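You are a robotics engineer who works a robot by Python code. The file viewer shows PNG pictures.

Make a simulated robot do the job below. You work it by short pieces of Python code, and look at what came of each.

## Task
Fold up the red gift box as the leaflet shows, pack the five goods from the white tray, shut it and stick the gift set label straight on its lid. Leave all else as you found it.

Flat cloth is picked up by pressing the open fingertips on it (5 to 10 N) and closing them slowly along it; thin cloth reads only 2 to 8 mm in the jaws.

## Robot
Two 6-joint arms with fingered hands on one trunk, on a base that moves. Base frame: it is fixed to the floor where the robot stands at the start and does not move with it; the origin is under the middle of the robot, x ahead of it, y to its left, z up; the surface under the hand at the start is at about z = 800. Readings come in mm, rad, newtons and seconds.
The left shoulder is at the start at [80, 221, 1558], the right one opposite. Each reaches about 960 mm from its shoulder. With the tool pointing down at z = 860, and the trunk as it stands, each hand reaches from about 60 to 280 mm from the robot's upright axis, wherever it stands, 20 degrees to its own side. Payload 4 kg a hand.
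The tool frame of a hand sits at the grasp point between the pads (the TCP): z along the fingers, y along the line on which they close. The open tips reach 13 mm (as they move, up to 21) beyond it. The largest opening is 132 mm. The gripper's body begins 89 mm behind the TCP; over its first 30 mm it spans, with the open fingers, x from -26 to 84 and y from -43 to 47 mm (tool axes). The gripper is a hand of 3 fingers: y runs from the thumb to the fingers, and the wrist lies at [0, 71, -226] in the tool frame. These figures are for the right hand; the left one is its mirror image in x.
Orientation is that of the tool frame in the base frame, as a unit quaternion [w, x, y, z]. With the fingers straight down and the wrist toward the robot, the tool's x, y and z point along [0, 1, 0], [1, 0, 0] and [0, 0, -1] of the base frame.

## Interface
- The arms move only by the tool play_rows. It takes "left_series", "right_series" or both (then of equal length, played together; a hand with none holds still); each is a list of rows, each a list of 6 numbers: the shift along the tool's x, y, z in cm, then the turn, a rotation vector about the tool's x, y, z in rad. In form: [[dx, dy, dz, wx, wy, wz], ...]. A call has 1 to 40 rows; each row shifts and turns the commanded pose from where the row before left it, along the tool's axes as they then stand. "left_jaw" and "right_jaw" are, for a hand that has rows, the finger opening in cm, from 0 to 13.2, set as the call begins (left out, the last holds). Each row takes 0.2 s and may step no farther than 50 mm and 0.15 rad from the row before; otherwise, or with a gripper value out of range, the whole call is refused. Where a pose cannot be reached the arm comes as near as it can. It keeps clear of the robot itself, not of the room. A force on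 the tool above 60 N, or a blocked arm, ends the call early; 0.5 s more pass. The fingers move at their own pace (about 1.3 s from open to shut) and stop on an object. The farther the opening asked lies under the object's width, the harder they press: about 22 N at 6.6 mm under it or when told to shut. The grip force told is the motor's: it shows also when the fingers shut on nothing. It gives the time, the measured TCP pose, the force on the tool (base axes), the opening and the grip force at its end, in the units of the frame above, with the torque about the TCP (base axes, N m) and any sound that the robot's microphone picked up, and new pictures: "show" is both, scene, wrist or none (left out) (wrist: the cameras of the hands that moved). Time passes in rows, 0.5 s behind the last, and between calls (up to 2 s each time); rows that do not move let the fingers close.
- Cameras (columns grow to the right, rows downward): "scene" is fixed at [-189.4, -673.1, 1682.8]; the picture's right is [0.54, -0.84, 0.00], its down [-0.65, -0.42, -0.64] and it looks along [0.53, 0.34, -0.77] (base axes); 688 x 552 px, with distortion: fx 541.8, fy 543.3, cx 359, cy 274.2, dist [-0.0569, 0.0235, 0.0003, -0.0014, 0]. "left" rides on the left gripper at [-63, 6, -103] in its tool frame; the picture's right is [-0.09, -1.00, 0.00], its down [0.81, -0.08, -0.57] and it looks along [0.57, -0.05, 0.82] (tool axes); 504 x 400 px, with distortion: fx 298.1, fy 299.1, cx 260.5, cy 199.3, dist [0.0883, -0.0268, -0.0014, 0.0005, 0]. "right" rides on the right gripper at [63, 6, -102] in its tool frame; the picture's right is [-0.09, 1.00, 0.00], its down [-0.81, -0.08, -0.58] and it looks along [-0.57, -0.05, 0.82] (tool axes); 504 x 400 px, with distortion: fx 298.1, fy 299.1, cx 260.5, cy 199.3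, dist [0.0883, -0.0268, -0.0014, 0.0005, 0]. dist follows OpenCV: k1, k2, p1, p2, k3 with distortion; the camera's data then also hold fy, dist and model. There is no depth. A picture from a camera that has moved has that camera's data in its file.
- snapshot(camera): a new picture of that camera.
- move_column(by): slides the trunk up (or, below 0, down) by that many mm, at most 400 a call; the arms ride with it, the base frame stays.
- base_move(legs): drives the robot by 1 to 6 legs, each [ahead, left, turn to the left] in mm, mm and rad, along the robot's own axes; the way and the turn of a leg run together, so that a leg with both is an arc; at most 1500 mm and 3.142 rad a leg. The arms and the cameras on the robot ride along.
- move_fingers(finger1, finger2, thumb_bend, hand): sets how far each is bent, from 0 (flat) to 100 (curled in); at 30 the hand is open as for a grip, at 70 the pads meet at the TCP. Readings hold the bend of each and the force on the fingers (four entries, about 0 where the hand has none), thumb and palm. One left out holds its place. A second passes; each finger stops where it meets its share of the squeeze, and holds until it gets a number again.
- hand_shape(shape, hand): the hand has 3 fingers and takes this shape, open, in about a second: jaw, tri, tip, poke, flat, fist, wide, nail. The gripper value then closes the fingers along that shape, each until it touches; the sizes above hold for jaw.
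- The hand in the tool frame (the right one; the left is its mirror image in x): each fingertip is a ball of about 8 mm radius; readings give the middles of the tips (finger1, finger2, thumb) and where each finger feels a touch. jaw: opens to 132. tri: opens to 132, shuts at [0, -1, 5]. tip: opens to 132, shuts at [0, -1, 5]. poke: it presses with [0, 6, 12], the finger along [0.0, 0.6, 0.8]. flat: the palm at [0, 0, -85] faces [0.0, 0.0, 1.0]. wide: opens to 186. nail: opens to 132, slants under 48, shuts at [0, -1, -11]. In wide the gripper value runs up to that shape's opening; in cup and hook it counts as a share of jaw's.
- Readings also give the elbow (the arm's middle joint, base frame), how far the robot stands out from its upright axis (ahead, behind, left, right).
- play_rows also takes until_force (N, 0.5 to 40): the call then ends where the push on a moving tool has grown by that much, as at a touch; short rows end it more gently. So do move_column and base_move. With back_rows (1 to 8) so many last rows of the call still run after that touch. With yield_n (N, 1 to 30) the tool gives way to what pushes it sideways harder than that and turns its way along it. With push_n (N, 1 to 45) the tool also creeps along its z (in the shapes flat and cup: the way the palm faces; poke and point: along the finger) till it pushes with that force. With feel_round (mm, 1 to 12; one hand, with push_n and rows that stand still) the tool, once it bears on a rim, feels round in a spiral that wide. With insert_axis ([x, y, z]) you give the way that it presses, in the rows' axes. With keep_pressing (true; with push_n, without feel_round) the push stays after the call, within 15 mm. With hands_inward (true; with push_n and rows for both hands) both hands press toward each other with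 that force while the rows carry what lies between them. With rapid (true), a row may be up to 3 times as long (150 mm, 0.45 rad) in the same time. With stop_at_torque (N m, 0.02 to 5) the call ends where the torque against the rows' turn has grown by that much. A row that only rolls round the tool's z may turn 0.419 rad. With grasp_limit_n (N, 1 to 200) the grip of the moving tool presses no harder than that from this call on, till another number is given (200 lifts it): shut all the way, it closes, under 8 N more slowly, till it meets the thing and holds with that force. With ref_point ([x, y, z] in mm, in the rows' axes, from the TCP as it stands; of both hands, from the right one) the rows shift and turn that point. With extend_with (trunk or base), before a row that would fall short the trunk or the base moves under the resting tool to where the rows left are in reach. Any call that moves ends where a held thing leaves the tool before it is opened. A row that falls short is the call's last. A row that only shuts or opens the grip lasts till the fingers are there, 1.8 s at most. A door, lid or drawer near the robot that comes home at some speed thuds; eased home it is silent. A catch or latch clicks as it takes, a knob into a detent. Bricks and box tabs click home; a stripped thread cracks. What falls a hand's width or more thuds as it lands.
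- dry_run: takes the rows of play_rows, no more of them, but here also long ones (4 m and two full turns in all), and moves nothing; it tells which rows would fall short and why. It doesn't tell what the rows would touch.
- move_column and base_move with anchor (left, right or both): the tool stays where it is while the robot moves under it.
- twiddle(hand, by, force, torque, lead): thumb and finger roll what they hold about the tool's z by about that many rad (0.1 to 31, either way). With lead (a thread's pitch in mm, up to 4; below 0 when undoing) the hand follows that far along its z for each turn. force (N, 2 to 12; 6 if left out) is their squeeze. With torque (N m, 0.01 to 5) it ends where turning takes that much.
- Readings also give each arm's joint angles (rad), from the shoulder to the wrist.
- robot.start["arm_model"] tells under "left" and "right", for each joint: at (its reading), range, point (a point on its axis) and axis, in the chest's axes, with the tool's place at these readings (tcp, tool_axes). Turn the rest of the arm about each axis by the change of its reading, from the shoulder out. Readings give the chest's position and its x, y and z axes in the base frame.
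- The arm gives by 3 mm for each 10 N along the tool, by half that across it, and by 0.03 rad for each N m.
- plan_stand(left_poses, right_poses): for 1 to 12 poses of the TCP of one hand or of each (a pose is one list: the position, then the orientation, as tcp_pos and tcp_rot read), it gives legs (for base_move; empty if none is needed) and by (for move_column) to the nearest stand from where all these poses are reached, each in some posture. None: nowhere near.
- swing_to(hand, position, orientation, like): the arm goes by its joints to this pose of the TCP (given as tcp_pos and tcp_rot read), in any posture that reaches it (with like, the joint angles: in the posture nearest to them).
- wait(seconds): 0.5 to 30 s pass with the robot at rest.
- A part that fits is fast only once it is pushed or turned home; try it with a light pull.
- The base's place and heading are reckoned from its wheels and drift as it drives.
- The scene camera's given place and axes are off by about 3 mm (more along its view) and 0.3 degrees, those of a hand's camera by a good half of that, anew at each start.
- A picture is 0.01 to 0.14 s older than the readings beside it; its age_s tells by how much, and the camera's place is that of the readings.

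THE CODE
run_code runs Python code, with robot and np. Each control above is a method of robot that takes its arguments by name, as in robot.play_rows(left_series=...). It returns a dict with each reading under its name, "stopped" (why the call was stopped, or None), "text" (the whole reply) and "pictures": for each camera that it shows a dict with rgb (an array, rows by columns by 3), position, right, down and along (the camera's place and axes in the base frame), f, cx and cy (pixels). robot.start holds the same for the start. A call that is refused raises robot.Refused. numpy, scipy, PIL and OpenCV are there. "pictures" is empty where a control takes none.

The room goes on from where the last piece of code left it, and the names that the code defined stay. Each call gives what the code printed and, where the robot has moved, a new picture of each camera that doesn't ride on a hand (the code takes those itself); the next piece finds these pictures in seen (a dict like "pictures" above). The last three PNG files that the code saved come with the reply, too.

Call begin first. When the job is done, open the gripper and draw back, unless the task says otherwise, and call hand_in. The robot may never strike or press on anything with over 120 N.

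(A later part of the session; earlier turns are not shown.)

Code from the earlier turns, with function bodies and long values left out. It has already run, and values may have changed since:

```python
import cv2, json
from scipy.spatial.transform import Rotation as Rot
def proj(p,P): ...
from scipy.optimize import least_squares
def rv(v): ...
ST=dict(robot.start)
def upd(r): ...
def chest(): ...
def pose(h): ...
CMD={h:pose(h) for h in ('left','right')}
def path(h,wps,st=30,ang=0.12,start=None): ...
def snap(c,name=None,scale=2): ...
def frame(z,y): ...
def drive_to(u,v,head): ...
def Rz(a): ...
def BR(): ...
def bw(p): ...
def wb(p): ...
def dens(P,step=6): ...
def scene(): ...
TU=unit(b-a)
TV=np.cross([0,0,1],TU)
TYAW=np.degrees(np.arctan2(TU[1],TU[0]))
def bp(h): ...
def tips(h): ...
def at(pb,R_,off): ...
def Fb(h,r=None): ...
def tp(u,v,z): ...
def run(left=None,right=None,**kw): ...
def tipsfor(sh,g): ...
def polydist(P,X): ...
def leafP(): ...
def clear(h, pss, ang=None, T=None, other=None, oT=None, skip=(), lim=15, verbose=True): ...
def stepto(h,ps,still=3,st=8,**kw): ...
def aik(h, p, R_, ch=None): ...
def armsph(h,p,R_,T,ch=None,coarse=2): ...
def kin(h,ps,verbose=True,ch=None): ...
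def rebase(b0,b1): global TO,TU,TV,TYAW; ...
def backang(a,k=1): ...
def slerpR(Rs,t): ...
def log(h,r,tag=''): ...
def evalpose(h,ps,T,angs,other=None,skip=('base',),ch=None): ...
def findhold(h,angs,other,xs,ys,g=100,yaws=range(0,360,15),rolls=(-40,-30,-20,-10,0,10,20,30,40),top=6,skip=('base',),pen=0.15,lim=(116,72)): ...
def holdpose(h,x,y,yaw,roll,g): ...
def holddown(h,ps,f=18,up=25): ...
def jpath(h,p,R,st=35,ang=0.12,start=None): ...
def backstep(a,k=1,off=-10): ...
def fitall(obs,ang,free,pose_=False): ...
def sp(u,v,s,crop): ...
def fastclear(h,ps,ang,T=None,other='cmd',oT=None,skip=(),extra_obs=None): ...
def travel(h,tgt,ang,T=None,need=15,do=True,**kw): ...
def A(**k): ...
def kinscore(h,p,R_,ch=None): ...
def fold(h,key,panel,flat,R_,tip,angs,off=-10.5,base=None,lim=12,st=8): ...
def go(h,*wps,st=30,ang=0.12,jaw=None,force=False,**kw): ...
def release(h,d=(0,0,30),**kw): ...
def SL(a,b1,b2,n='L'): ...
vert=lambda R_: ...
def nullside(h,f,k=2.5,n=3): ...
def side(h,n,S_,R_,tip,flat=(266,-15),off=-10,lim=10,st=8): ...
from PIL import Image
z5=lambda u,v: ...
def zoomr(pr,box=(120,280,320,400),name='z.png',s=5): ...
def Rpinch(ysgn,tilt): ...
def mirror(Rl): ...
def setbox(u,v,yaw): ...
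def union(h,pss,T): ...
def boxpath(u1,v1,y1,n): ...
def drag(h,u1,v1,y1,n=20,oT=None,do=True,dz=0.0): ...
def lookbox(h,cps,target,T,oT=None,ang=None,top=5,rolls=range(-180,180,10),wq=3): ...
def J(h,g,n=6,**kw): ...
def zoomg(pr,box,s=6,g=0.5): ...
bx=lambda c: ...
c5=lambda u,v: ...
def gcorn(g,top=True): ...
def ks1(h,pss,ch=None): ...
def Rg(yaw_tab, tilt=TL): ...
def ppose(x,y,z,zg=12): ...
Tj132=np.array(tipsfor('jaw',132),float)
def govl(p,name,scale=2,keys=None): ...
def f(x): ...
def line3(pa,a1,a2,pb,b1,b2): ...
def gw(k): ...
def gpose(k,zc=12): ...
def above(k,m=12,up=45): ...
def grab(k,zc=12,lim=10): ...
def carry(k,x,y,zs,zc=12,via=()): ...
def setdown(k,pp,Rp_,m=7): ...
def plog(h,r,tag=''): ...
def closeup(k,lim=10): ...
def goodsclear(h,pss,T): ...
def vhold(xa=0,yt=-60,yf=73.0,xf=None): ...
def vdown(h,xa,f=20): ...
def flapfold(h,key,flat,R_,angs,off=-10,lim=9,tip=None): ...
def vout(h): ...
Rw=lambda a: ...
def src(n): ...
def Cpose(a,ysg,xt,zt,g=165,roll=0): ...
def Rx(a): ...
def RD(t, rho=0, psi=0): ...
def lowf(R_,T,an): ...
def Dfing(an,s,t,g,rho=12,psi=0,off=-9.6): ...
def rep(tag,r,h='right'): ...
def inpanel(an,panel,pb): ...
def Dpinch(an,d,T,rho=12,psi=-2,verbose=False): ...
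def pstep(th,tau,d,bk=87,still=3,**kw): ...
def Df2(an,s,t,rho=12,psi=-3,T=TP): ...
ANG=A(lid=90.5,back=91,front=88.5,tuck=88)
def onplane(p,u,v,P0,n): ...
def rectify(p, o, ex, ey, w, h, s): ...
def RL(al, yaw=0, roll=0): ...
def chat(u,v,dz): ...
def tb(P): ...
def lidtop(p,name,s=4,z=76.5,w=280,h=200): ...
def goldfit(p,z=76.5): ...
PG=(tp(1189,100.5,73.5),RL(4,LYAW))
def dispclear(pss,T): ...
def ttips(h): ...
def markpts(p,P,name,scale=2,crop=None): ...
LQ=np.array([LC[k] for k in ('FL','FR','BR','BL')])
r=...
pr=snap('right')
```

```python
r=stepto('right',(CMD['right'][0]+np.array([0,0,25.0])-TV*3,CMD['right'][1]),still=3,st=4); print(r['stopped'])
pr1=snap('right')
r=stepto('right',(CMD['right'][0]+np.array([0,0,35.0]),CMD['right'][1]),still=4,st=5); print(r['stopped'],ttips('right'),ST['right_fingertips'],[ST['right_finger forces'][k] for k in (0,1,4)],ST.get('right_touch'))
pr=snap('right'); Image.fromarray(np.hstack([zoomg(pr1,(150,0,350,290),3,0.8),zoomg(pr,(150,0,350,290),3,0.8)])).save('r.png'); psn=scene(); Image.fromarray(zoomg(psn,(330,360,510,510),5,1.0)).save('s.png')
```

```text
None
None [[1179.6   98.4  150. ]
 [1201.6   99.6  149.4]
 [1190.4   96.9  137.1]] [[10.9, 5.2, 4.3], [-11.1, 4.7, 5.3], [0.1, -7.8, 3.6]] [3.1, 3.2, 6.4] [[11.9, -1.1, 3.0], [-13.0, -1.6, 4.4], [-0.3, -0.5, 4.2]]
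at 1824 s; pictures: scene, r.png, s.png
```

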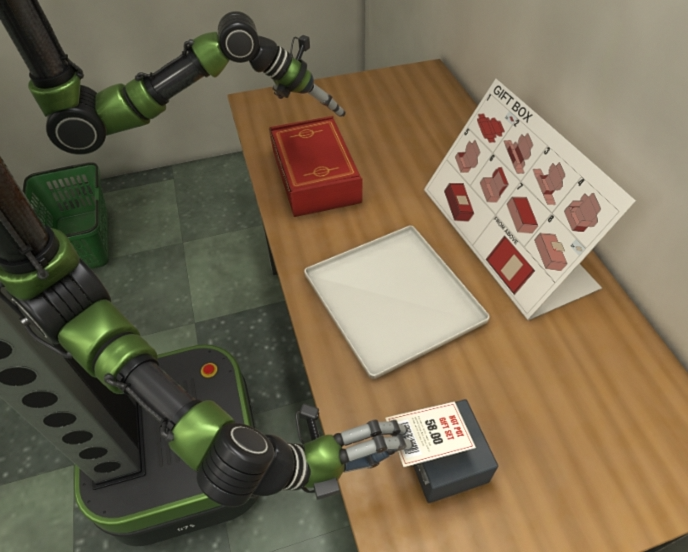

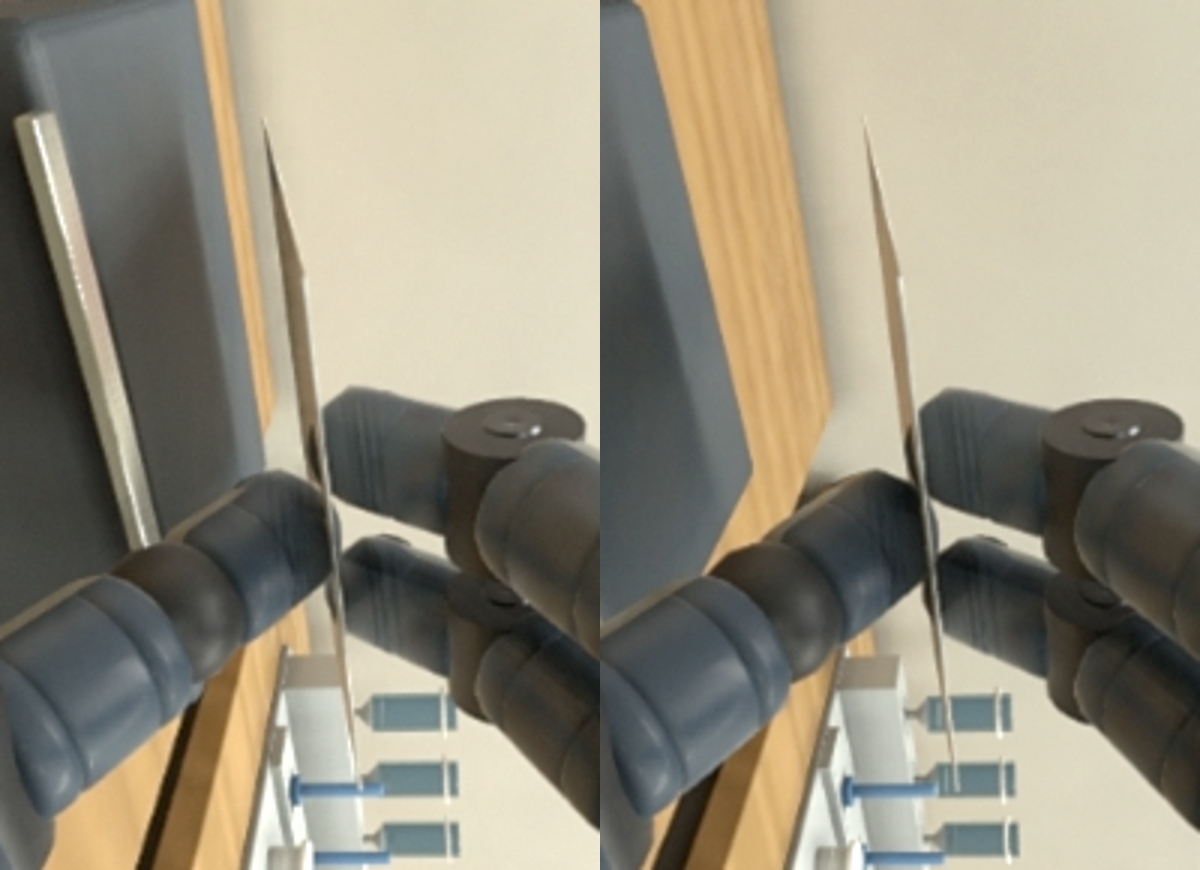

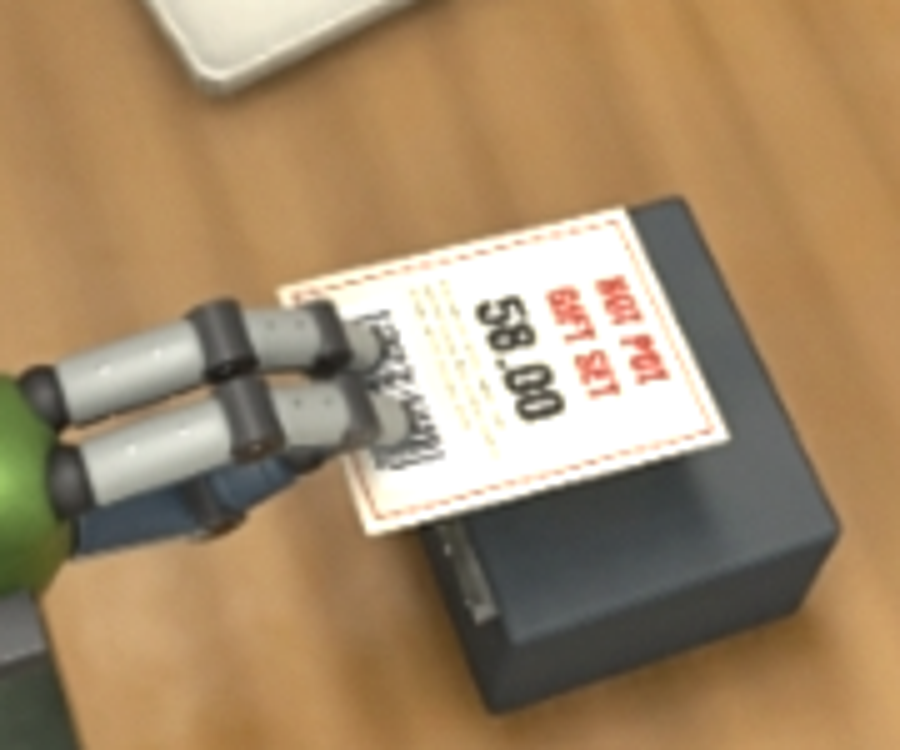

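```python
for i in range(3):
    r=upd(robot.wait(seconds=1.0)); print(ST['right_fingertips'],[ST['right_finger forces'][k] for k in (0,1,4)])
pr=snap('right'); psn=scene()
# label frame: origin at its middle, x right, y to the far end, z up
LCOR={'FL':(-38,-56.5),'FR':(38,-56.5),'BR':(38,56.5),'BL':(-38,56.5)}
def fitlabel(obs,P0,R0_):
    def mk(x): return P0+x[:3],rv(x[3:])@R0_
    def f(x):
        P,R_=mk(x); return np.concatenate([w*(proj(p,P+R_@np.r_[LCOR[k],0])[0]-np.array(uv)) for p,k,uv,w in obs])
    s=least_squares(f,np.zeros(6)); print('res',s.fun.round(1)); return mk(s.x)
z3=lambda u,v,u0=150,v0=0,s=3:(u0+(u+0.5)/s-0.5,v0+(v+0.5)/s-0.5)
obs=[(pr,'BL',z3(264,117),1),(pr,'FL',z3(302,276),1),(pr,'FR',z3(358,791),1)]+[(psn,k,z3(u,v,330,360,5),0.3) for k,(u,v) in (('FL',(277,287)),('BL',(624,206)),('BR',(731,438)),('FR',(367,536)))]
p_,R_=pose('right'); LP0,LR0=fitlabel(obs,p_+TV*50,Rz(TYAW))
LT=(R_.T@(LP0-p_),R_.T@LR0); print(LT[0].round(1)); print(LT[1].round(3)); print(tb(LP0),np.degrees(Rot.from_matrix(Rz(TYAW).T@LR0).as_rotvec()).round(1))
markpts(pr,dens(np.array([LP0+LR0@np.r_[LCOR[k],0] for k in LCOR]),8),'r.png',3,(150,0,350,290))
```

```text
[[10.9, 5.2, 4.3], [-11.1, 4.7, 5.3], [0.1, -7.8, 3.6]] [3.2, 3.2, 6.5]
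[[10.9, 5.2, 4.3], [-11.1, 4.7, 5.3], [0.1, -7.8, 3.6]] [3.1, 3.2, 6.5]
[[10.9, 5.2, 4.3], [-11.1, 4.7, 5.3], [0.1, -7.8, 3.6]] [3.2, 3.2, 6.5]
res [-0.1 -0.1 -0.  -0.1  0.   0.4  0.7  0.1  0.4 -0.   0.5 -0.1  1.  -0.1]
[ 0.7 -4.4 46.6]
[[-1.     0.003 -0.003]
 [-0.004 -0.094  0.996]
 [ 0.003  0.996  0.094]]
[1189.6  139.9  137.2] [-9.6  0.1  0.6]
at 1827 s; pictures: scene, r.png
```

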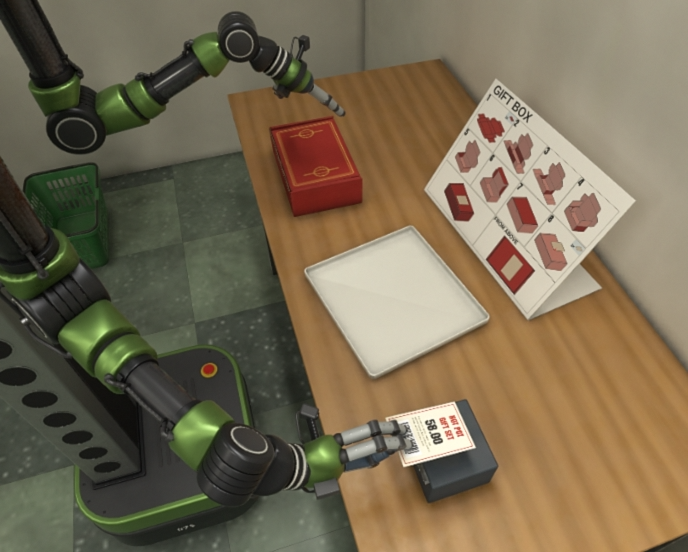

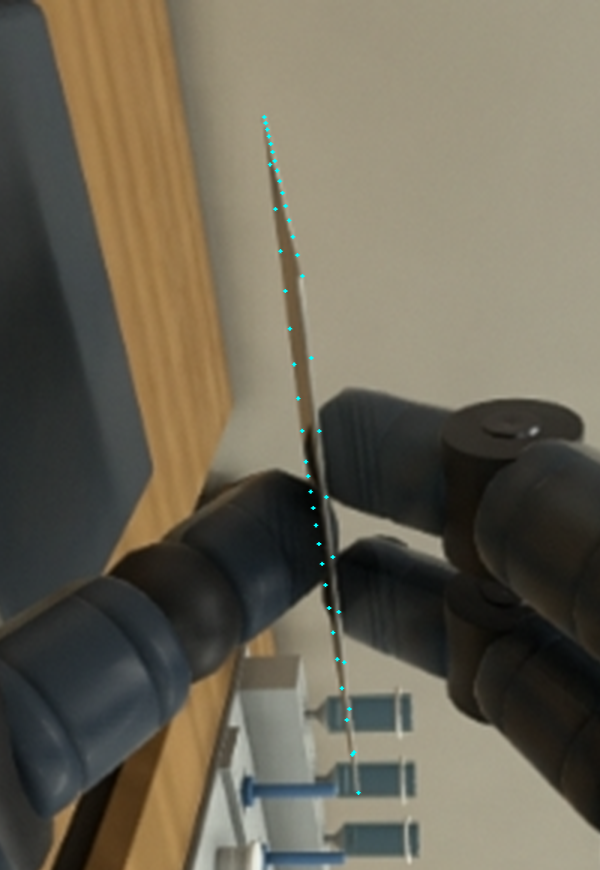

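```python
TG=np.array(ST['right_fingertips'],float)
LIDC=np.array([-1.2,2.0]); LIDYAW=-0.15
GT=np.array([0.7,-0.4,4.4])   # pinch point on the label's centre line, tool frame
LG=56.5+(LT[0]-GT)@LT[1][:,1]; print('pinch to far edge',LG)
def Rplace(gam,dyaw=0): return BR()@Rz(LIDYAW+dyaw)@Rx(-gam)@frame([0,1,0],[0,0,1])
ADJ=np.zeros(3); ADJY=0.
def Pplace(beta,gam,h=0):
    E=np.r_[LIDC+[20,56.5],76.4+h]+ADJ
    G=E+Rz(LIDYAW+ADJY)@np.array([0,-LG*np.cos(np.radians(beta)),LG*np.sin(np.radians(beta))])
    return at(G,Rplace(gam,ADJY),GT)
for b,g in ((30,24.6),(27,21.6),(22,26),(18,30),(15,32),(13,35),(11,38)):
    ps=Pplace(b,g); print(b,g,'kin %.0f'%kin('right',[ps],False),wb(ps[0]).round(),clear('right',ps,ANG,TG,other=(CMD['left'][0]+[0,0,500],CMD['left'][1]),verbose=False,lim=30)[:3])
Pfin=Pplace(15,32); Pab=Pplace(30,24.6,25)
T6=np.array(tipsfor('jaw',6),float); res=[]
for yaw in range(-180,180,15):
    for tilt,td in ((0,0),(12,0),(12,90),(12,180),(12,270),(25,0),(25,45),(25,90),(25,135),(25,180),(25,225),(25,270),(25,315)):
        R_=BR()@rv(np.radians(tilt)*np.array([-np.sin(np.radians(td)),np.cos(np.radians(td)),0]))@Rz(yaw)@frame([0,0,-1],[0,1,0])
        ps=at([19,38,91],R_,[0,0,5]); k=kin('left',[ps],False)
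        if k<10: continue
        d=fastclear('left',[ps],None,T6,other=armsph('right',*Pfin,TG))[0][3]
        res.append((min(k,40)*0.5+min(d,40)-tilt*0.5,yaw,tilt,td,round(k),round(d),ps))
res.sort(key=lambda a:-a[0])
for x in res[:14]: print(x[1:6],aik('left',*x[6])[0][0].round(2),(BR().T@x[6][1])[:,2].round(2),(BR().T@x[6][1])[:,1].round(2))
```

```text
pinch to far edge 98.90306814674707
30 24.6 kin 65 [ 19. -31. 128.] [(24.8, 'front', 'thk', 0), (25.3, 'front', 'th1', 0), (27.0, 'front', 'th2', 0)]
27 21.6 kin 60 [ 19. -34. 123.] [(17.4, 'front', 'thk', 0), (17.9, 'front', 'th1', 0), (19.6, 'front', 'th2', 0)]
22 26 kin 61 [ 19. -37. 116.] [(14.9, 'front', 'thk', 0), (15.4, 'front', 'th1', 0), (17.0, 'front', 'th2', 0)]
18 30 kin 60 [ 19. -39. 110.] [(13.8, 'front', 'thk', 0), (14.3, 'front', 'th1', 0), (14.6, 'front', 'th2', 0)]
15 32 kin 58 [ 19. -41. 105.] [(11.3, 'front', 'th2', 0), (12.2, 'front', 'thk', 0), (12.7, 'front', 'th1', 0)]
13 35 kin 57 [ 19. -41. 101.] [(10.5, 'front', 'th2', 0), (12.7, 'front', 'thk', 0), (13.0, 'lid', 'th2', 0)]
11 38 kin 55 [ 19. -42.  98.] [(9.5, 'front', 'th2', 0), (9.9, 'lid', 'th2', 0), (12.4, 'tuck', 'th2', 0)]
(105, 25, 135, 26, -24) [ 0.27  0.62  0.77  0.93 -1.73  1.69] [ 0.3  -0.3  -0.91] [-0.93 -0.29 -0.21]
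(105, 25, 90, 23, -23) [ 0.15  0.68  0.74  0.64 -1.71  1.83] [-0.   -0.42 -0.91] [-0.97 -0.23  0.11]
(120, 25, 225, 66, -35) [ 0.34  0.14  1.45  1.11 -1.35  1.58] [ 0.3   0.3  -0.91] [-0.8  -0.44 -0.41]
(-105, 25, 90, 27, -29) [-0.08  0.65  0.78 -0.66 -1.68 -1.9 ] [-0.   -0.42 -0.91] [ 0.97 -0.23  0.11]
(-75, 25, 135, 15, -24) [ 0.04  0.68  0.75 -0.42 -1.86 -1.52] [ 0.3  -0.3  -0.91] [0.93 0.29 0.21]
(-90, 25, 45, 16, -25) [-0.2   0.67  0.66 -0.94 -1.8  -1.49] [-0.3  -0.3  -0.91] [ 0.95 -0.05 -0.3 ]
(75, 25, 45, 12, -24) [ 0.03  0.68  0.76  0.39 -1.88  1.45] [-0.3  -0.3  -0.91] [-0.93  0.29  0.21]
(120, 25, 180, 48, -39) [ 0.35  0.35  1.17  1.1  -1.53  1.77] [ 0.42 -0.   -0.91] [-0.78 -0.5  -0.37]
(120, 25, 90, 39, -39) [ 0.14  0.59  0.9   0.58 -1.62  2.08] [-0.   -0.42 -0.91] [-0.87 -0.45  0.21]
(105, 25, 225, 49, -41) [ 0.35  0.19  1.39  1.1  -1.52  1.37] [ 0.3   0.3  -0.91] [-0.91 -0.2  -0.37]
(120, 25, 135, 40, -41) [ 0.27  0.54  0.93  0.89 -1.61  1.95] [ 0.3  -0.3  -0.91] [-0.85 -0.52 -0.11]
(135, 25, 180, 62, -41) [ 0.34  0.29  1.27  1.04 -1.38  2.02] [ 0.42 -0.   -0.91] [-0.64 -0.71 -0.3 ]
(135, 25, 225, 83, -42) [ 0.33  0.09  1.51  1.09 -1.17  1.8 ] [ 0.3   0.3  -0.91] [-0.64 -0.64 -0.42]
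(105, 25, 180, 33, -41) [ 0.35  0.41  1.07  1.11 -1.68  1.54] [ 0.42 -0.   -0.91] [-0.88 -0.26 -0.41]
at 1827 s; pictures: none, as the robot has not moved
```

```python
cc,C=chest()
def armgap(pl_,Tl,pr_,Tr,ch=None):
    X,a=armsph('left',*pl_,Tl,ch); Y,b=armsph('right',*pr_,Tr,ch); D=np.linalg.norm(X[:,None]-Y,axis=2)-a[:,None]-b; return D.min()
for u in (400,470,540):
  for v in (-400,-330):
    ch=chat(u,v,0); res=[]
    for yaw in range(60,181,15):
        for tilt,td in ((0,0),(12,90),(12,180),(12,225),(12,270),(22,135),(22,180),(22,225),(22,270)):
            R_=BR()@rv(np.radians(tilt)*np.array([-np.sin(np.radians(td)),np.cos(np.radians(td)),0]))@Rz(yaw)@frame([0,0,-1],[0,1,0])
            ps=at([19,38,91],R_,[0,0,5]); k=kin('left',[ps],False,ch)
            if k<10: continue
            d=armgap(ps,T6,Pfin,TG,ch); res.append((min(k,40)*0.5+min(d,60)-tilt*0.5,yaw,tilt,td,round(k),round(d),ps))
    res.sort(key=lambda a:-a[0]); print(u,v,'right kin',[round(kin('right',[x],False,ch)) for x in (Pab,Pfin)],[x[1:6] for x in res[:5]])
```

```text
400 -400 right kin [64, 61] [(75, 0, 0, 52, 52), (90, 0, 0, 66, 47), (75, 12, 180, 53, 51), (60, 0, 0, 39, 44), (90, 12, 180, 68, 49)]
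400 -330 right kin [63, 61] [(75, 0, 0, 46, 52), (90, 0, 0, 61, 47), (75, 12, 180, 49, 51), (75, 12, 90, 37, 52), (90, 12, 90, 50, 49)]
470 -400 right kin [60, 58] [(75, 12, 180, 41, 51), (90, 12, 180, 56, 49), (75, 22, 180, 39, 51), (90, 22, 180, 55, 50), (105, 12, 180, 71, 42)]
470 -330 right kin [55, 55] [(75, 12, 180, 37, 51), (90, 12, 180, 53, 49), (90, 12, 225, 63, 45), (90, 22, 180, 52, 50), (75, 22, 180, 36, 51)]
540 -400 right kin [57, 57] [(105, 22, 180, 58, 37), (90, 22, 180, 42, 33), (120, 22, 180, 74, 32), (75, 22, 135, 17, 42), (90, 22, 135, 34, 33)]
540 -330 right kin [51, 52] [(105, 22, 180, 54, 34), (120, 22, 180, 71, 30), (90, 22, 180, 38, 29), (90, 22, 225, 57, 27), (105, 22, 225, 75, 27)]
at 1827 s; pictures: none, as the robot has not moved
```

```python
wps=[(tp(1189,110,200),RL(12,0)),(tp(1050,190,215),RL(20,0)),(tp(900,190,215),RL(22,0)),(tp(800,150,215),RL(24.6,0))]
ps=path('right',wps,st=18,ang=0.05); kin('right',ps); print(len(ps),fastclear('right',ps,ANG,TG).min(0).round())
LPp=leafP(); print('label-leaflet',min(polydist(LPp,np.array([p_+R_@(LT[0]+LT[1]@np.r_[LCOR[k],0]) for k in LCOR])).min() for p_,R_ in ps))
r=run(right=ps,quiet=True); print(r['stopped'],ST['right_fingertips'],[ST['right_finger forces'][k] for k in (0,1,4)])
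pr=snap('right'); p_,R_=pose('right'); markpts(pr,dens(np.array([p_+R_@(LT[0]+LT[1]@np.r_[LCOR[k],0]) for k in LCOR]),8),'r.png',3,(150,0,350,290))
```

```text
right kin min 49.6 at 27/28 q [-0.38 -0.15  2.07 -0.16 -1.51  0.36] slack 187 maxjump 0.07 end [-0.38 -0.15  2.07 -0.16 -1.51  0.36]
28 [116. 283. 238. 191.  26.]
label-leaflet 214.5519904672273
None [[12.7, 5.6, 5.4], [-12.0, 5.7, 5.6], [-0.2, -8.5, 3.4]] [3.3, 3.3, 6.7]
at 1833 s; pictures: scene, r.png
```

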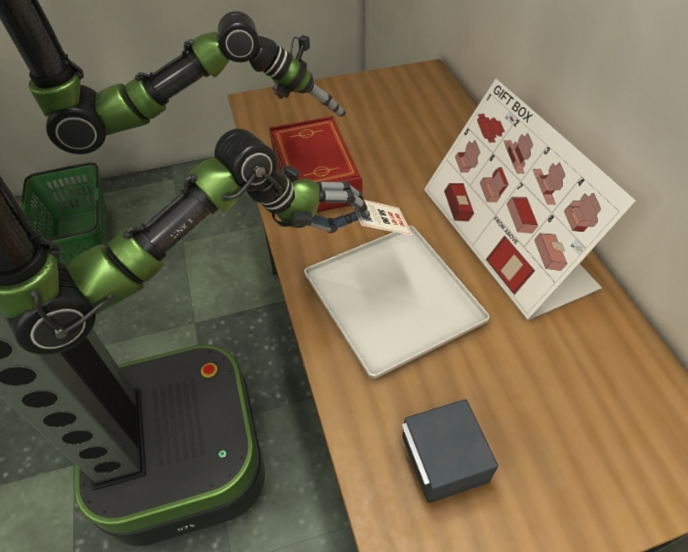

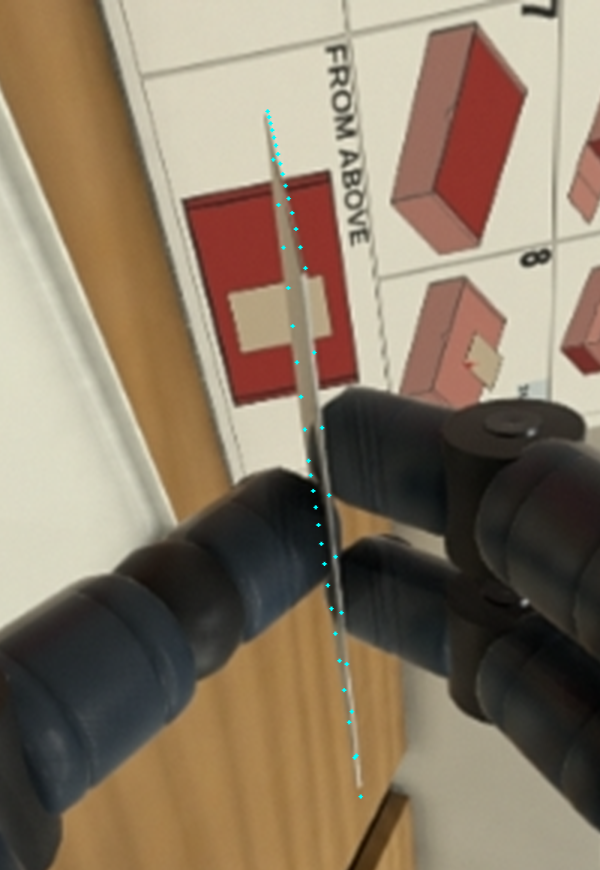

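```python
r=drive_to(450,-385,np.degrees(ST['robot x, y, heading'][2]))
print(ST['right_fingertips'],[ST['right_finger forces'][k] for k in (0,1,4)],bp('left'),bp('right'))
T6=np.array(tipsfor('jaw',6),float)
LL=lookbox('left',[[-40,0,320],[-60,20,310],[-20,20,320],[-80,0,300]],[10,10,76],Tj132,oT=TG,top=8,wq=1)
for x in LL: print(round(armgap(x,Tj132,Pab,TG)),round(armgap(x,Tj132,Pfin,TG)),aik('left',*x)[0][0].round(2))
```

```text
[[13.886512811234471, 244.11747242127805, 0]]
t=1835.2 stop=None
 l p=[ 792.6  188.3 1011.8] dcmd=[0. 0. 0.] dang=0.000 F=[0.3, 1.3, 0.6] gap=131.9 ff=[0.0, 0.1, 0.0, 0.0, 0.0, 0.0]
 r p=[ 563.1 -102.5 1016.1] dcmd=[0. 0. 0.] dang=0.000 F=[-0.8, -0.7, -0.3] gap=0.1 ff=[3.4, 3.3, 0.0, 0.0, 6.6, 0.0]
  right_touch: [[11.3, 0.0, 5.2], [-11.5, -0.7, 5.6], [-0.1, -1.5, 5.8]]
[195.1, 317.1, -0.665] [ 454. -383.]
[[12.7, 5.6, 5.4], [-12.0, 5.7, 5.6], [-0.2, -8.5, 3.4]] [3.4, 3.3, 6.6] [-249.5   16.7  209.8] [120.9  15.5 214.1]
[22.7 38.  69.8] [-80, 0, 300] -120 [-41.  10. 188.] [-0.02  0.5  -0.87] [-0.8  -0.52 -0.29]
[22.7 35.7 75.2] [-60, 20, 310] -130 [-31.  21. 194.] [-0.06  0.45 -0.89] [-0.87 -0.46 -0.18]
[22.6 37.5 90.2] [-60, 20, 310] -120 [-30.  22. 195.] [ 0.03  0.5  -0.87] [-0.93 -0.3  -0.21]
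[22.6 33.2 49.7] [-60, 20, 310] -140 [-32.  20. 194.] [-0.13  0.39 -0.91] [-0.78 -0.61 -0.15]
[22.6 40.8 73.5] [-80, 0, 300] -110 [-40.  11. 188.] [ 0.06  0.55 -0.83] [-0.88 -0.37 -0.31]
[22.5 20.2 74.5] [-20, 20, 320] -110 [ -7.  23. 201.] [ 0.08  0.54 -0.84] [-1.    0.05 -0.07]
[22.5 35.2 40.3] [-80, 0, 300] -130 [-42.   9. 187.] [-0.09  0.43 -0.9 ] [-0.7  -0.66 -0.25]
[22.5 19.9 91.2] [-40, 0, 320] -90 [-19.  12. 203.] [ 0.05  0.6  -0.8 ] [-0.98 -0.12 -0.15]
25 32 [-0.33 -0.1   2.    0.33 -0.87  2.3 ]
32 43 [-0.35 -0.02  1.97  0.32 -1.02  2.25]
48 56 [-0.29 -0.04  1.97  0.53 -1.05  1.99]
19 31 [-0.4   0.02  1.95  0.11 -1.04  2.51]
41 46 [-0.27 -0.13  2.    0.57 -0.88  1.99]
49 57 [-0.29  0.02  1.94  0.64 -1.26  1.64]
15 23 [-0.39 -0.07  1.99  0.09 -0.9   2.6 ]
38 40 [-0.31 -0.08  2.01  0.58 -1.06  1.75]
at 1835 s; pictures: scene
```

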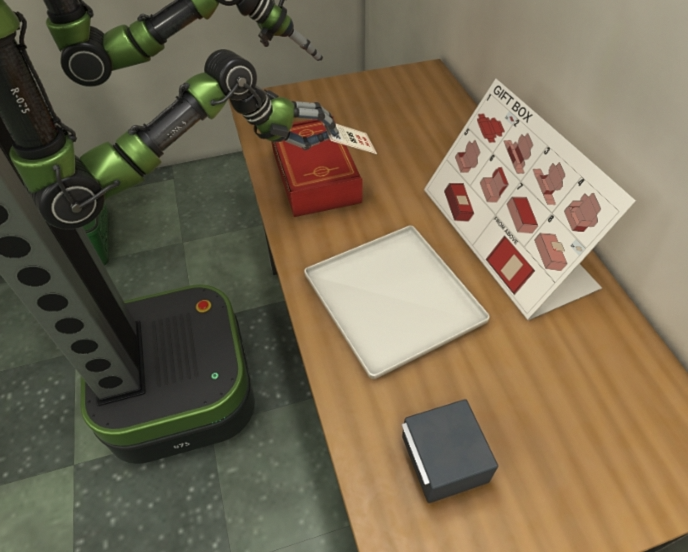

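```python
ps=path('right',[Pplace(30,24.6,70),Pab],st=14,ang=0.05); kin('right',ps); print(fastclear('right',ps,ANG,TG,oT=Tj132).min(0).round())
r=run(right=ps,quiet=True); print(r['stopped'])
ps=path('left',[LL[2]],st=25,ang=0.1); kin('left',ps); print(fastclear('left',ps,ANG,Tj132,oT=TG).min(0).round())
r=run(left=ps,quiet=True); print(r['stopped']); upd(robot.wait(seconds=0.6))
pl=snap('left','l.png'); o=goldfit(pl); lidtop(pl,'lid.png');
```

```text
right kin min 47.0 at 8/13 q [-0.72 -0.12  1.99 -0.29 -1.54  0.69] slack 235 maxjump 0.04 end [-0.72 -0.13  1.88 -0.29 -1.41  0.73]
[126. 271.  50. 111. 999.]
None
left kin min 85.0 at 0/9 q [-0.03 -0.08  2.08  0.19 -1.16  2.09] slack 260 maxjump 0.05 end [-0.28 -0.04  1.97  0.53 -1.05  1.98]
[170. 259.  95.  38. 999.]
None
ornaments [[-74.6, 4.6], [72.1, -0.6]] centre [-1.2  2. ] dist 146.8 yaw -2.04
at 1841 s; pictures: scene, l.png, lid.png
```

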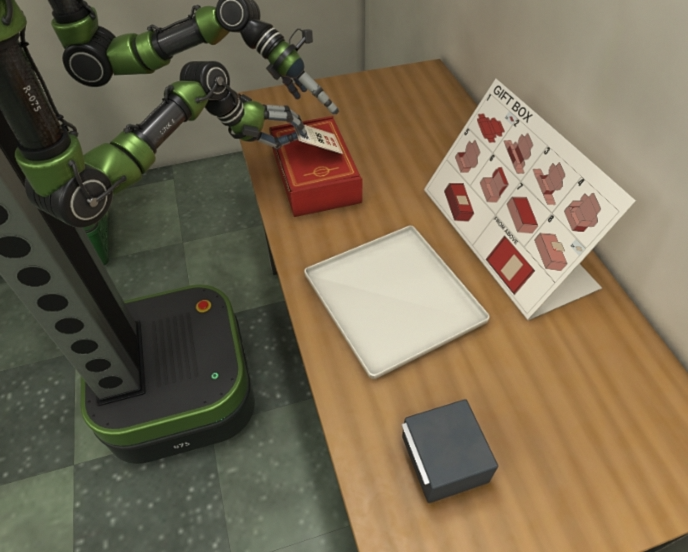

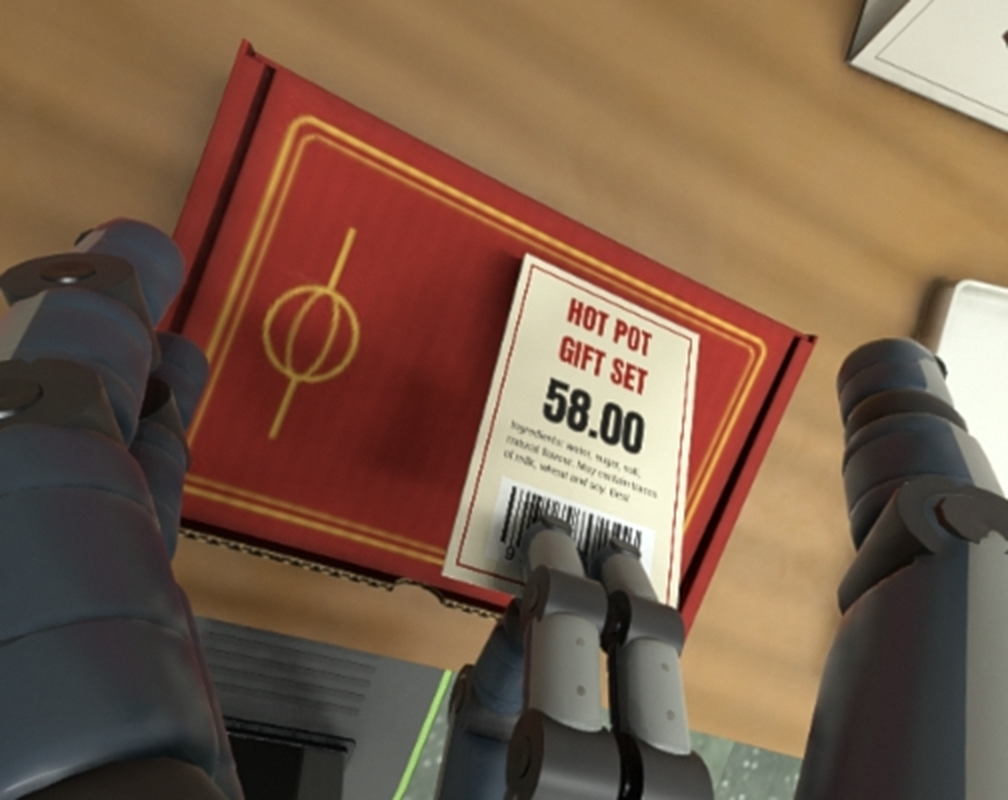

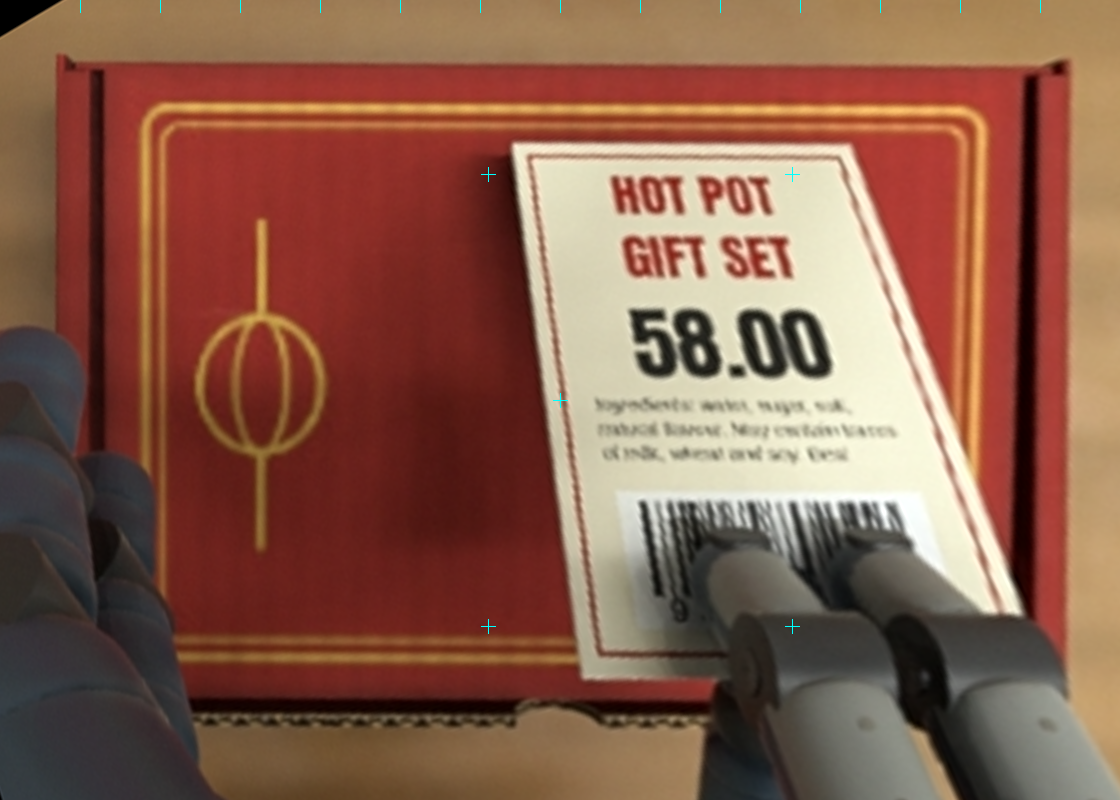

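```python
LIDC=np.array([1.0,4.4]); LIDYAW=-0.1
r=stepto('right',Pplace(30,24.6,5),still=4,st=4); print(r['stopped'],Fb('right',r))
pl=snap('left'); pr=snap('right')
def lidtop2(p,name,z=76.5,s=6,x0=-40,x1=115,y0=-75,y1=90):
    im=rectify(p,bw([x0,y1,z]),BR()[:,0],-BR()[:,1],x1-x0,y1-y0,s).copy()
    for x,y in ((-18,56.5),(58,56.5),(58,-56.5),(-18,-56.5)):
        cv2.drawMarker(im,(int(round((x+LIDC[0]-x0)*s)),int(round((y1-y-LIDC[1])*s))),(0,200,255),cv2.MARKER_CROSS,18,1)
    Image.fromarray(im).save(name)
lidtop2(pl,'lid.png',z=81.4)
p_,R_=pose('right'); Q=np.array([p_+R_@(LT[0]+LT[1]@np.r_[LCOR[k],0]) for k in LCOR]); print(wb(Q).round(1))
markpts(pr,dens(Q,8),'r.png',3,(150,0,350,290)); markpts(pl,dens(Q,8),'l.png',4,(190,100,400,330))
```

```text
None [-0.15  0.12 -0.16]
[[-13.7 -37.6 137.6]
 [ 62.3 -38.1 137.2]
 [ 62.6  59.8  80.8]
 [-13.4  60.3  81.2]]
at 1843 s; pictures: scene, lid.png, r.png, l.png
```

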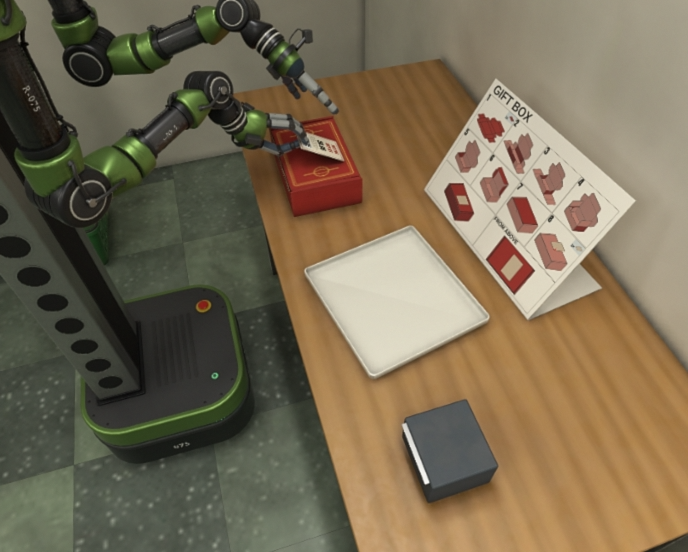

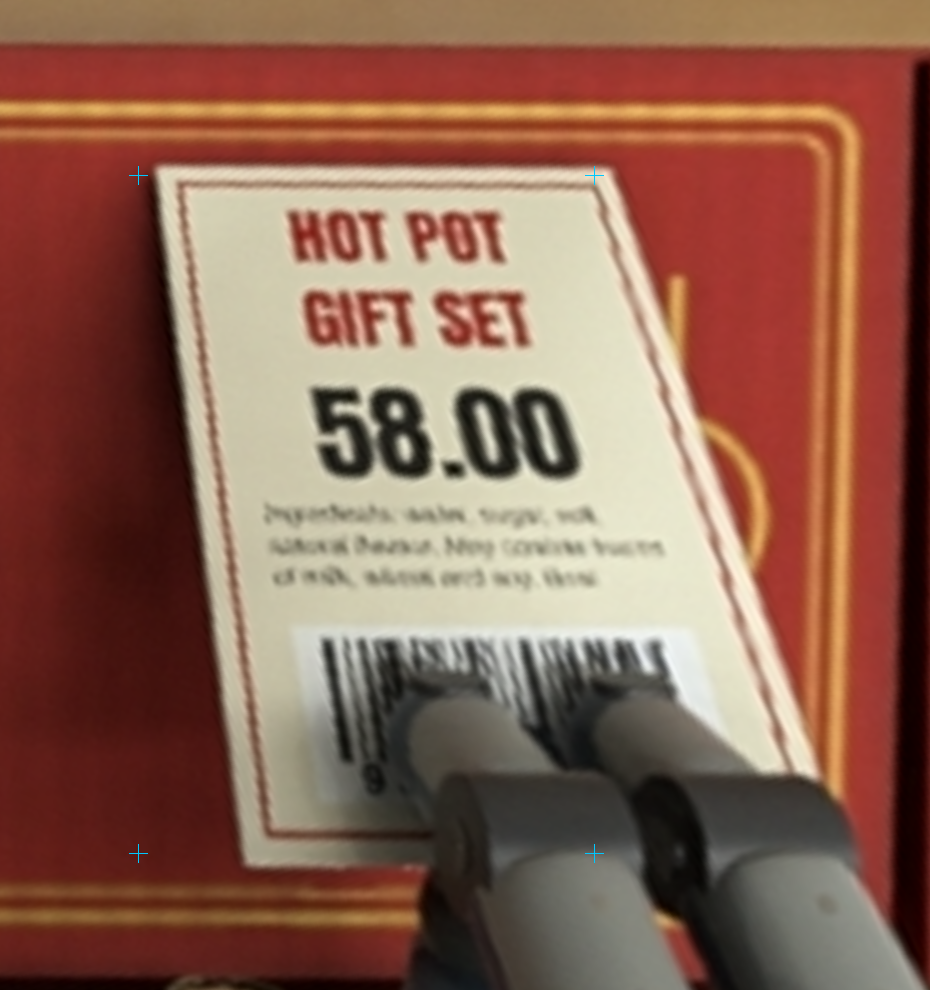

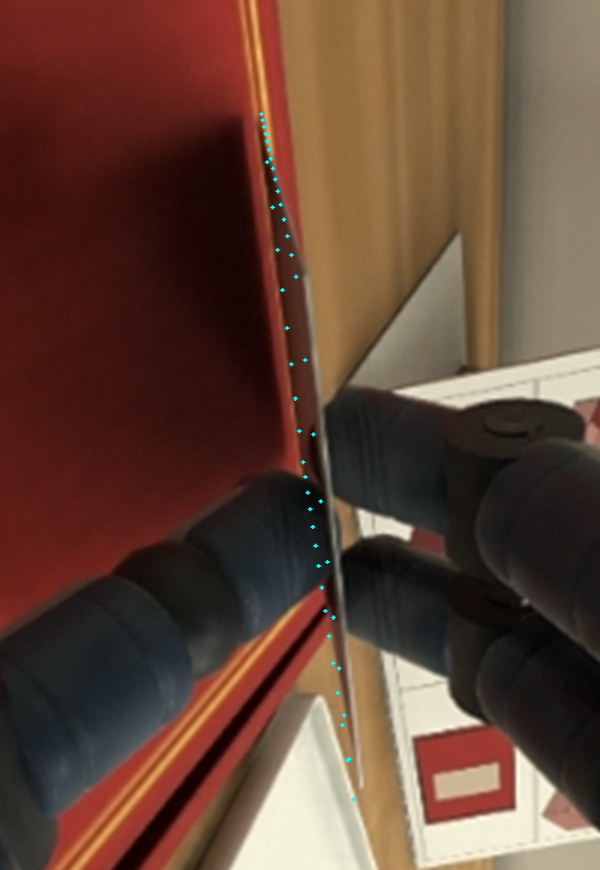

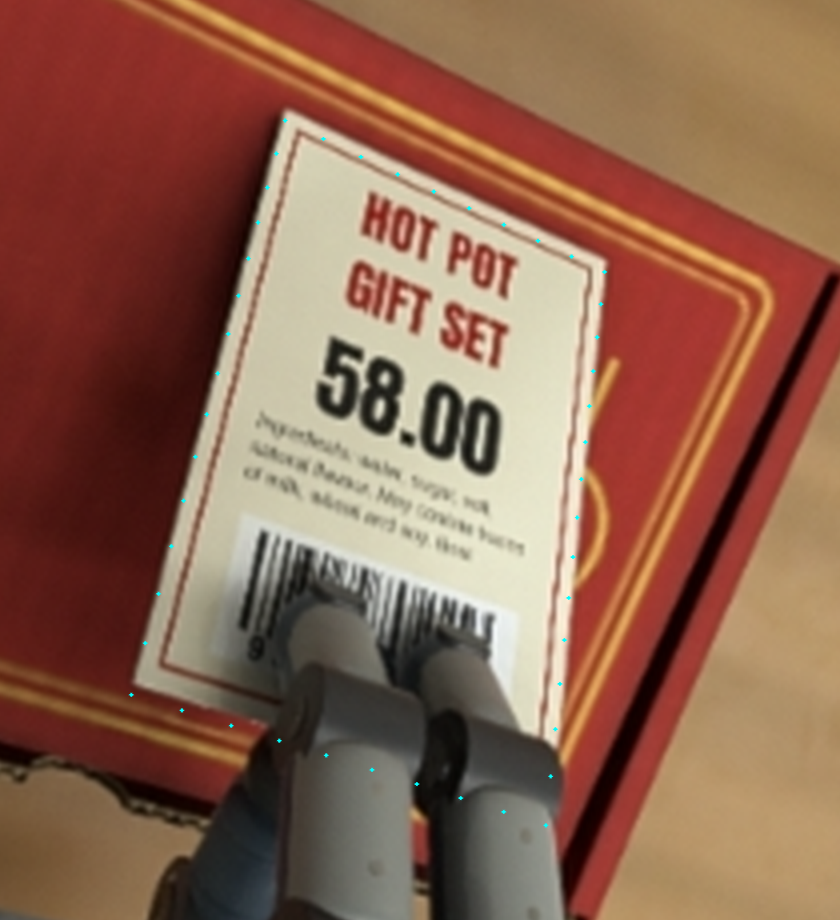

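```python
ADJ=np.array([-2.8,-1.7,0.])
r=stepto('right',Pplace(30,24.6,4),still=3,st=3)
for b,g,h in ((30,24.6,0),(27,24.6,0),(23,26,0),(20,28,0)):
    r=stepto('right',Pplace(b,g,h),still=3,st=2.5); print(b,r['stopped'],Fb('right',r),tips('right')[2],[ST['right_finger forces'][k] for k in (0,1,4)],r.get('heard',''))
    if r['stopped'] or np.linalg.norm(Fb('right',r))>3: break
pl=snap('left'); pr=snap('right'); lidtop2(pl,'lid.png'); Image.fromarray(zoomg(pr,(130,0,370,300),3,0.7)).save('r.png')
```

```text
30 None [ 0.03 -0.13 -0.17] [ 21.7 -29.1 118.3] [2.8, 3.0, 5.9] 
27 None [ 0.04 -0.06  0.29] [ 21.2 -32.3 114.3] [2.9, 3.0, 5.9] 
23 None [-0.19 -0.13  0.46] [ 20.6 -35.6 107. ] [3.1, 2.9, 6.1] 
20 None [ 0.31 -0.06  0.05] [ 20.8 -37.1 103.7] [3.3, 3.2, 6.2]
at 1849 s; pictures: scene, lid.png, r.png
```

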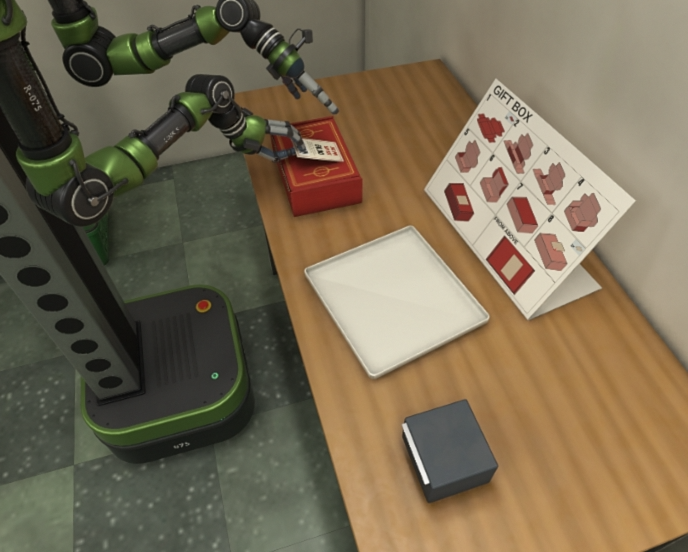

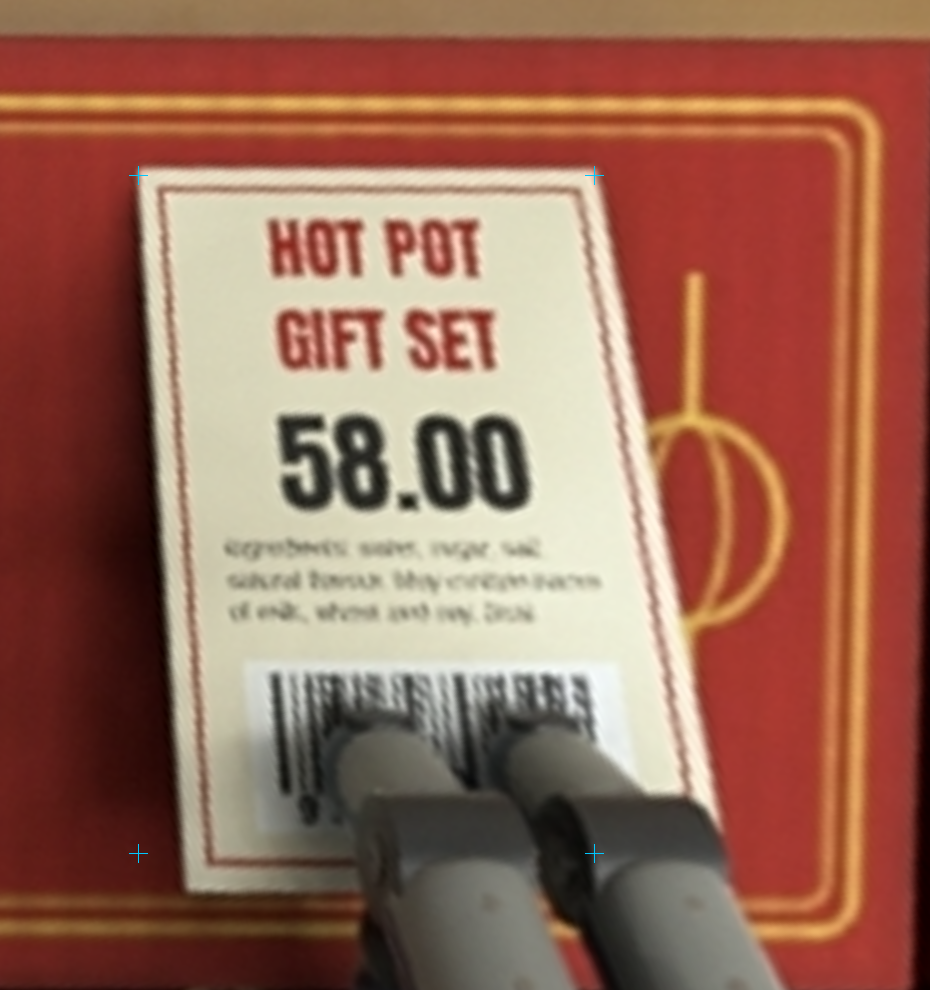

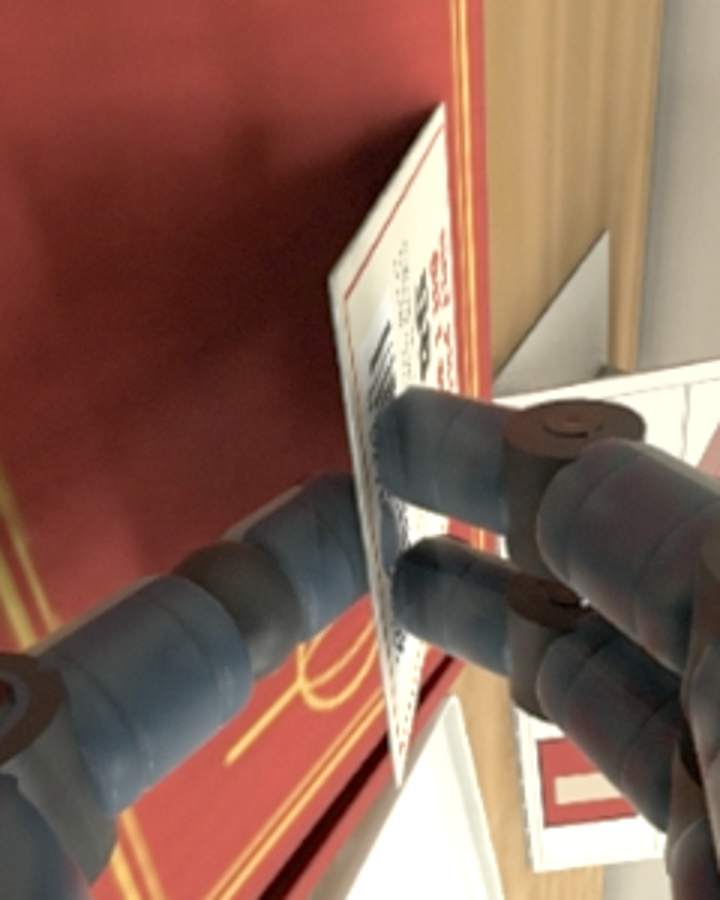

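```python
ADJ=np.array([-2.8,-2.5,0.])
for b,g,h in ((17.5,29.5,0),(15,31,0)):
    r=stepto('right',Pplace(b,g,h),still=3,st=2.5); print(b,r['stopped'],Fb('right',r),tips('right')[2],[ST['right_finger forces'][k] for k in (0,1,4)],r.get('heard',''))
    if r['stopped'] or np.linalg.norm(Fb('right',r))>3: break
pl=snap('left'); pr=snap('right'); lidtop2(pl,'lid.png'); Image.fromarray(zoomg(pr,(100,0,370,350),3,0.7)).save('r.png')
T10=np.array(tipsfor('jaw',10),float)
RP=BR()@rv([0,-np.radians(12),0])@Rz(90)@frame([0,0,-1],[0,1,0]); print((BR().T@RP).round(2))
kf=int(np.argmin([(BR().T@RP@T10[i])[1] for i in (0,1)]))
def Ppin(e,beta,h):
    E=np.r_[LIDC+[20,56.5],76.4]; b=np.radians(beta)
    return at(E+e*np.array([0,-np.cos(b),np.sin(b)])+8.3*np.array([0,np.sin(b),np.cos(b)])+[0,0,h],RP,T10[kf])
ps=path('left',[Ppin(27,15,70),Ppin(27,15,12)],st=14,ang=0.08); kin('left',ps)
print([round(armgap(x,T10,CMD['right'],TG)) for x in ps],round(armgap(Ppin(27,15,0),T10,CMD['right'],TG)),wb(ps[-1][0]+T10@RP.T).round(1))
```

```text
17.5 None [ 0.05 -0.42  0.07] [ 21.6 -39.8  99.6] [3.6, 3.3, 6.5] 
15 None [ 0.25 -0.03  0.13] [ 21.1 -40.3  94.5] [3.9, 3.7, 7.0] 
[[ 0.   -0.98  0.21]
 [-1.   -0.    0.  ]
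 [-0.   -0.21 -0.98]]
left kin min 47.3 at 7/13 q [-0.23  0.39  1.41  0.88 -1.53  1.89] slack 95 maxjump 0.10 end [-0.23  0.38  1.25  0.89 -1.43  1.76]
[62, 65, 64, 63, 63, 61, 61, 58, 57, 57, 56, 55, 54] 53 [[ 21.   37.  103.4]
 [ 21.   61.  103.4]
 [ 47.2  49.  110. ]]
at 1851 s; pictures: scene, lid.png, r.png
```

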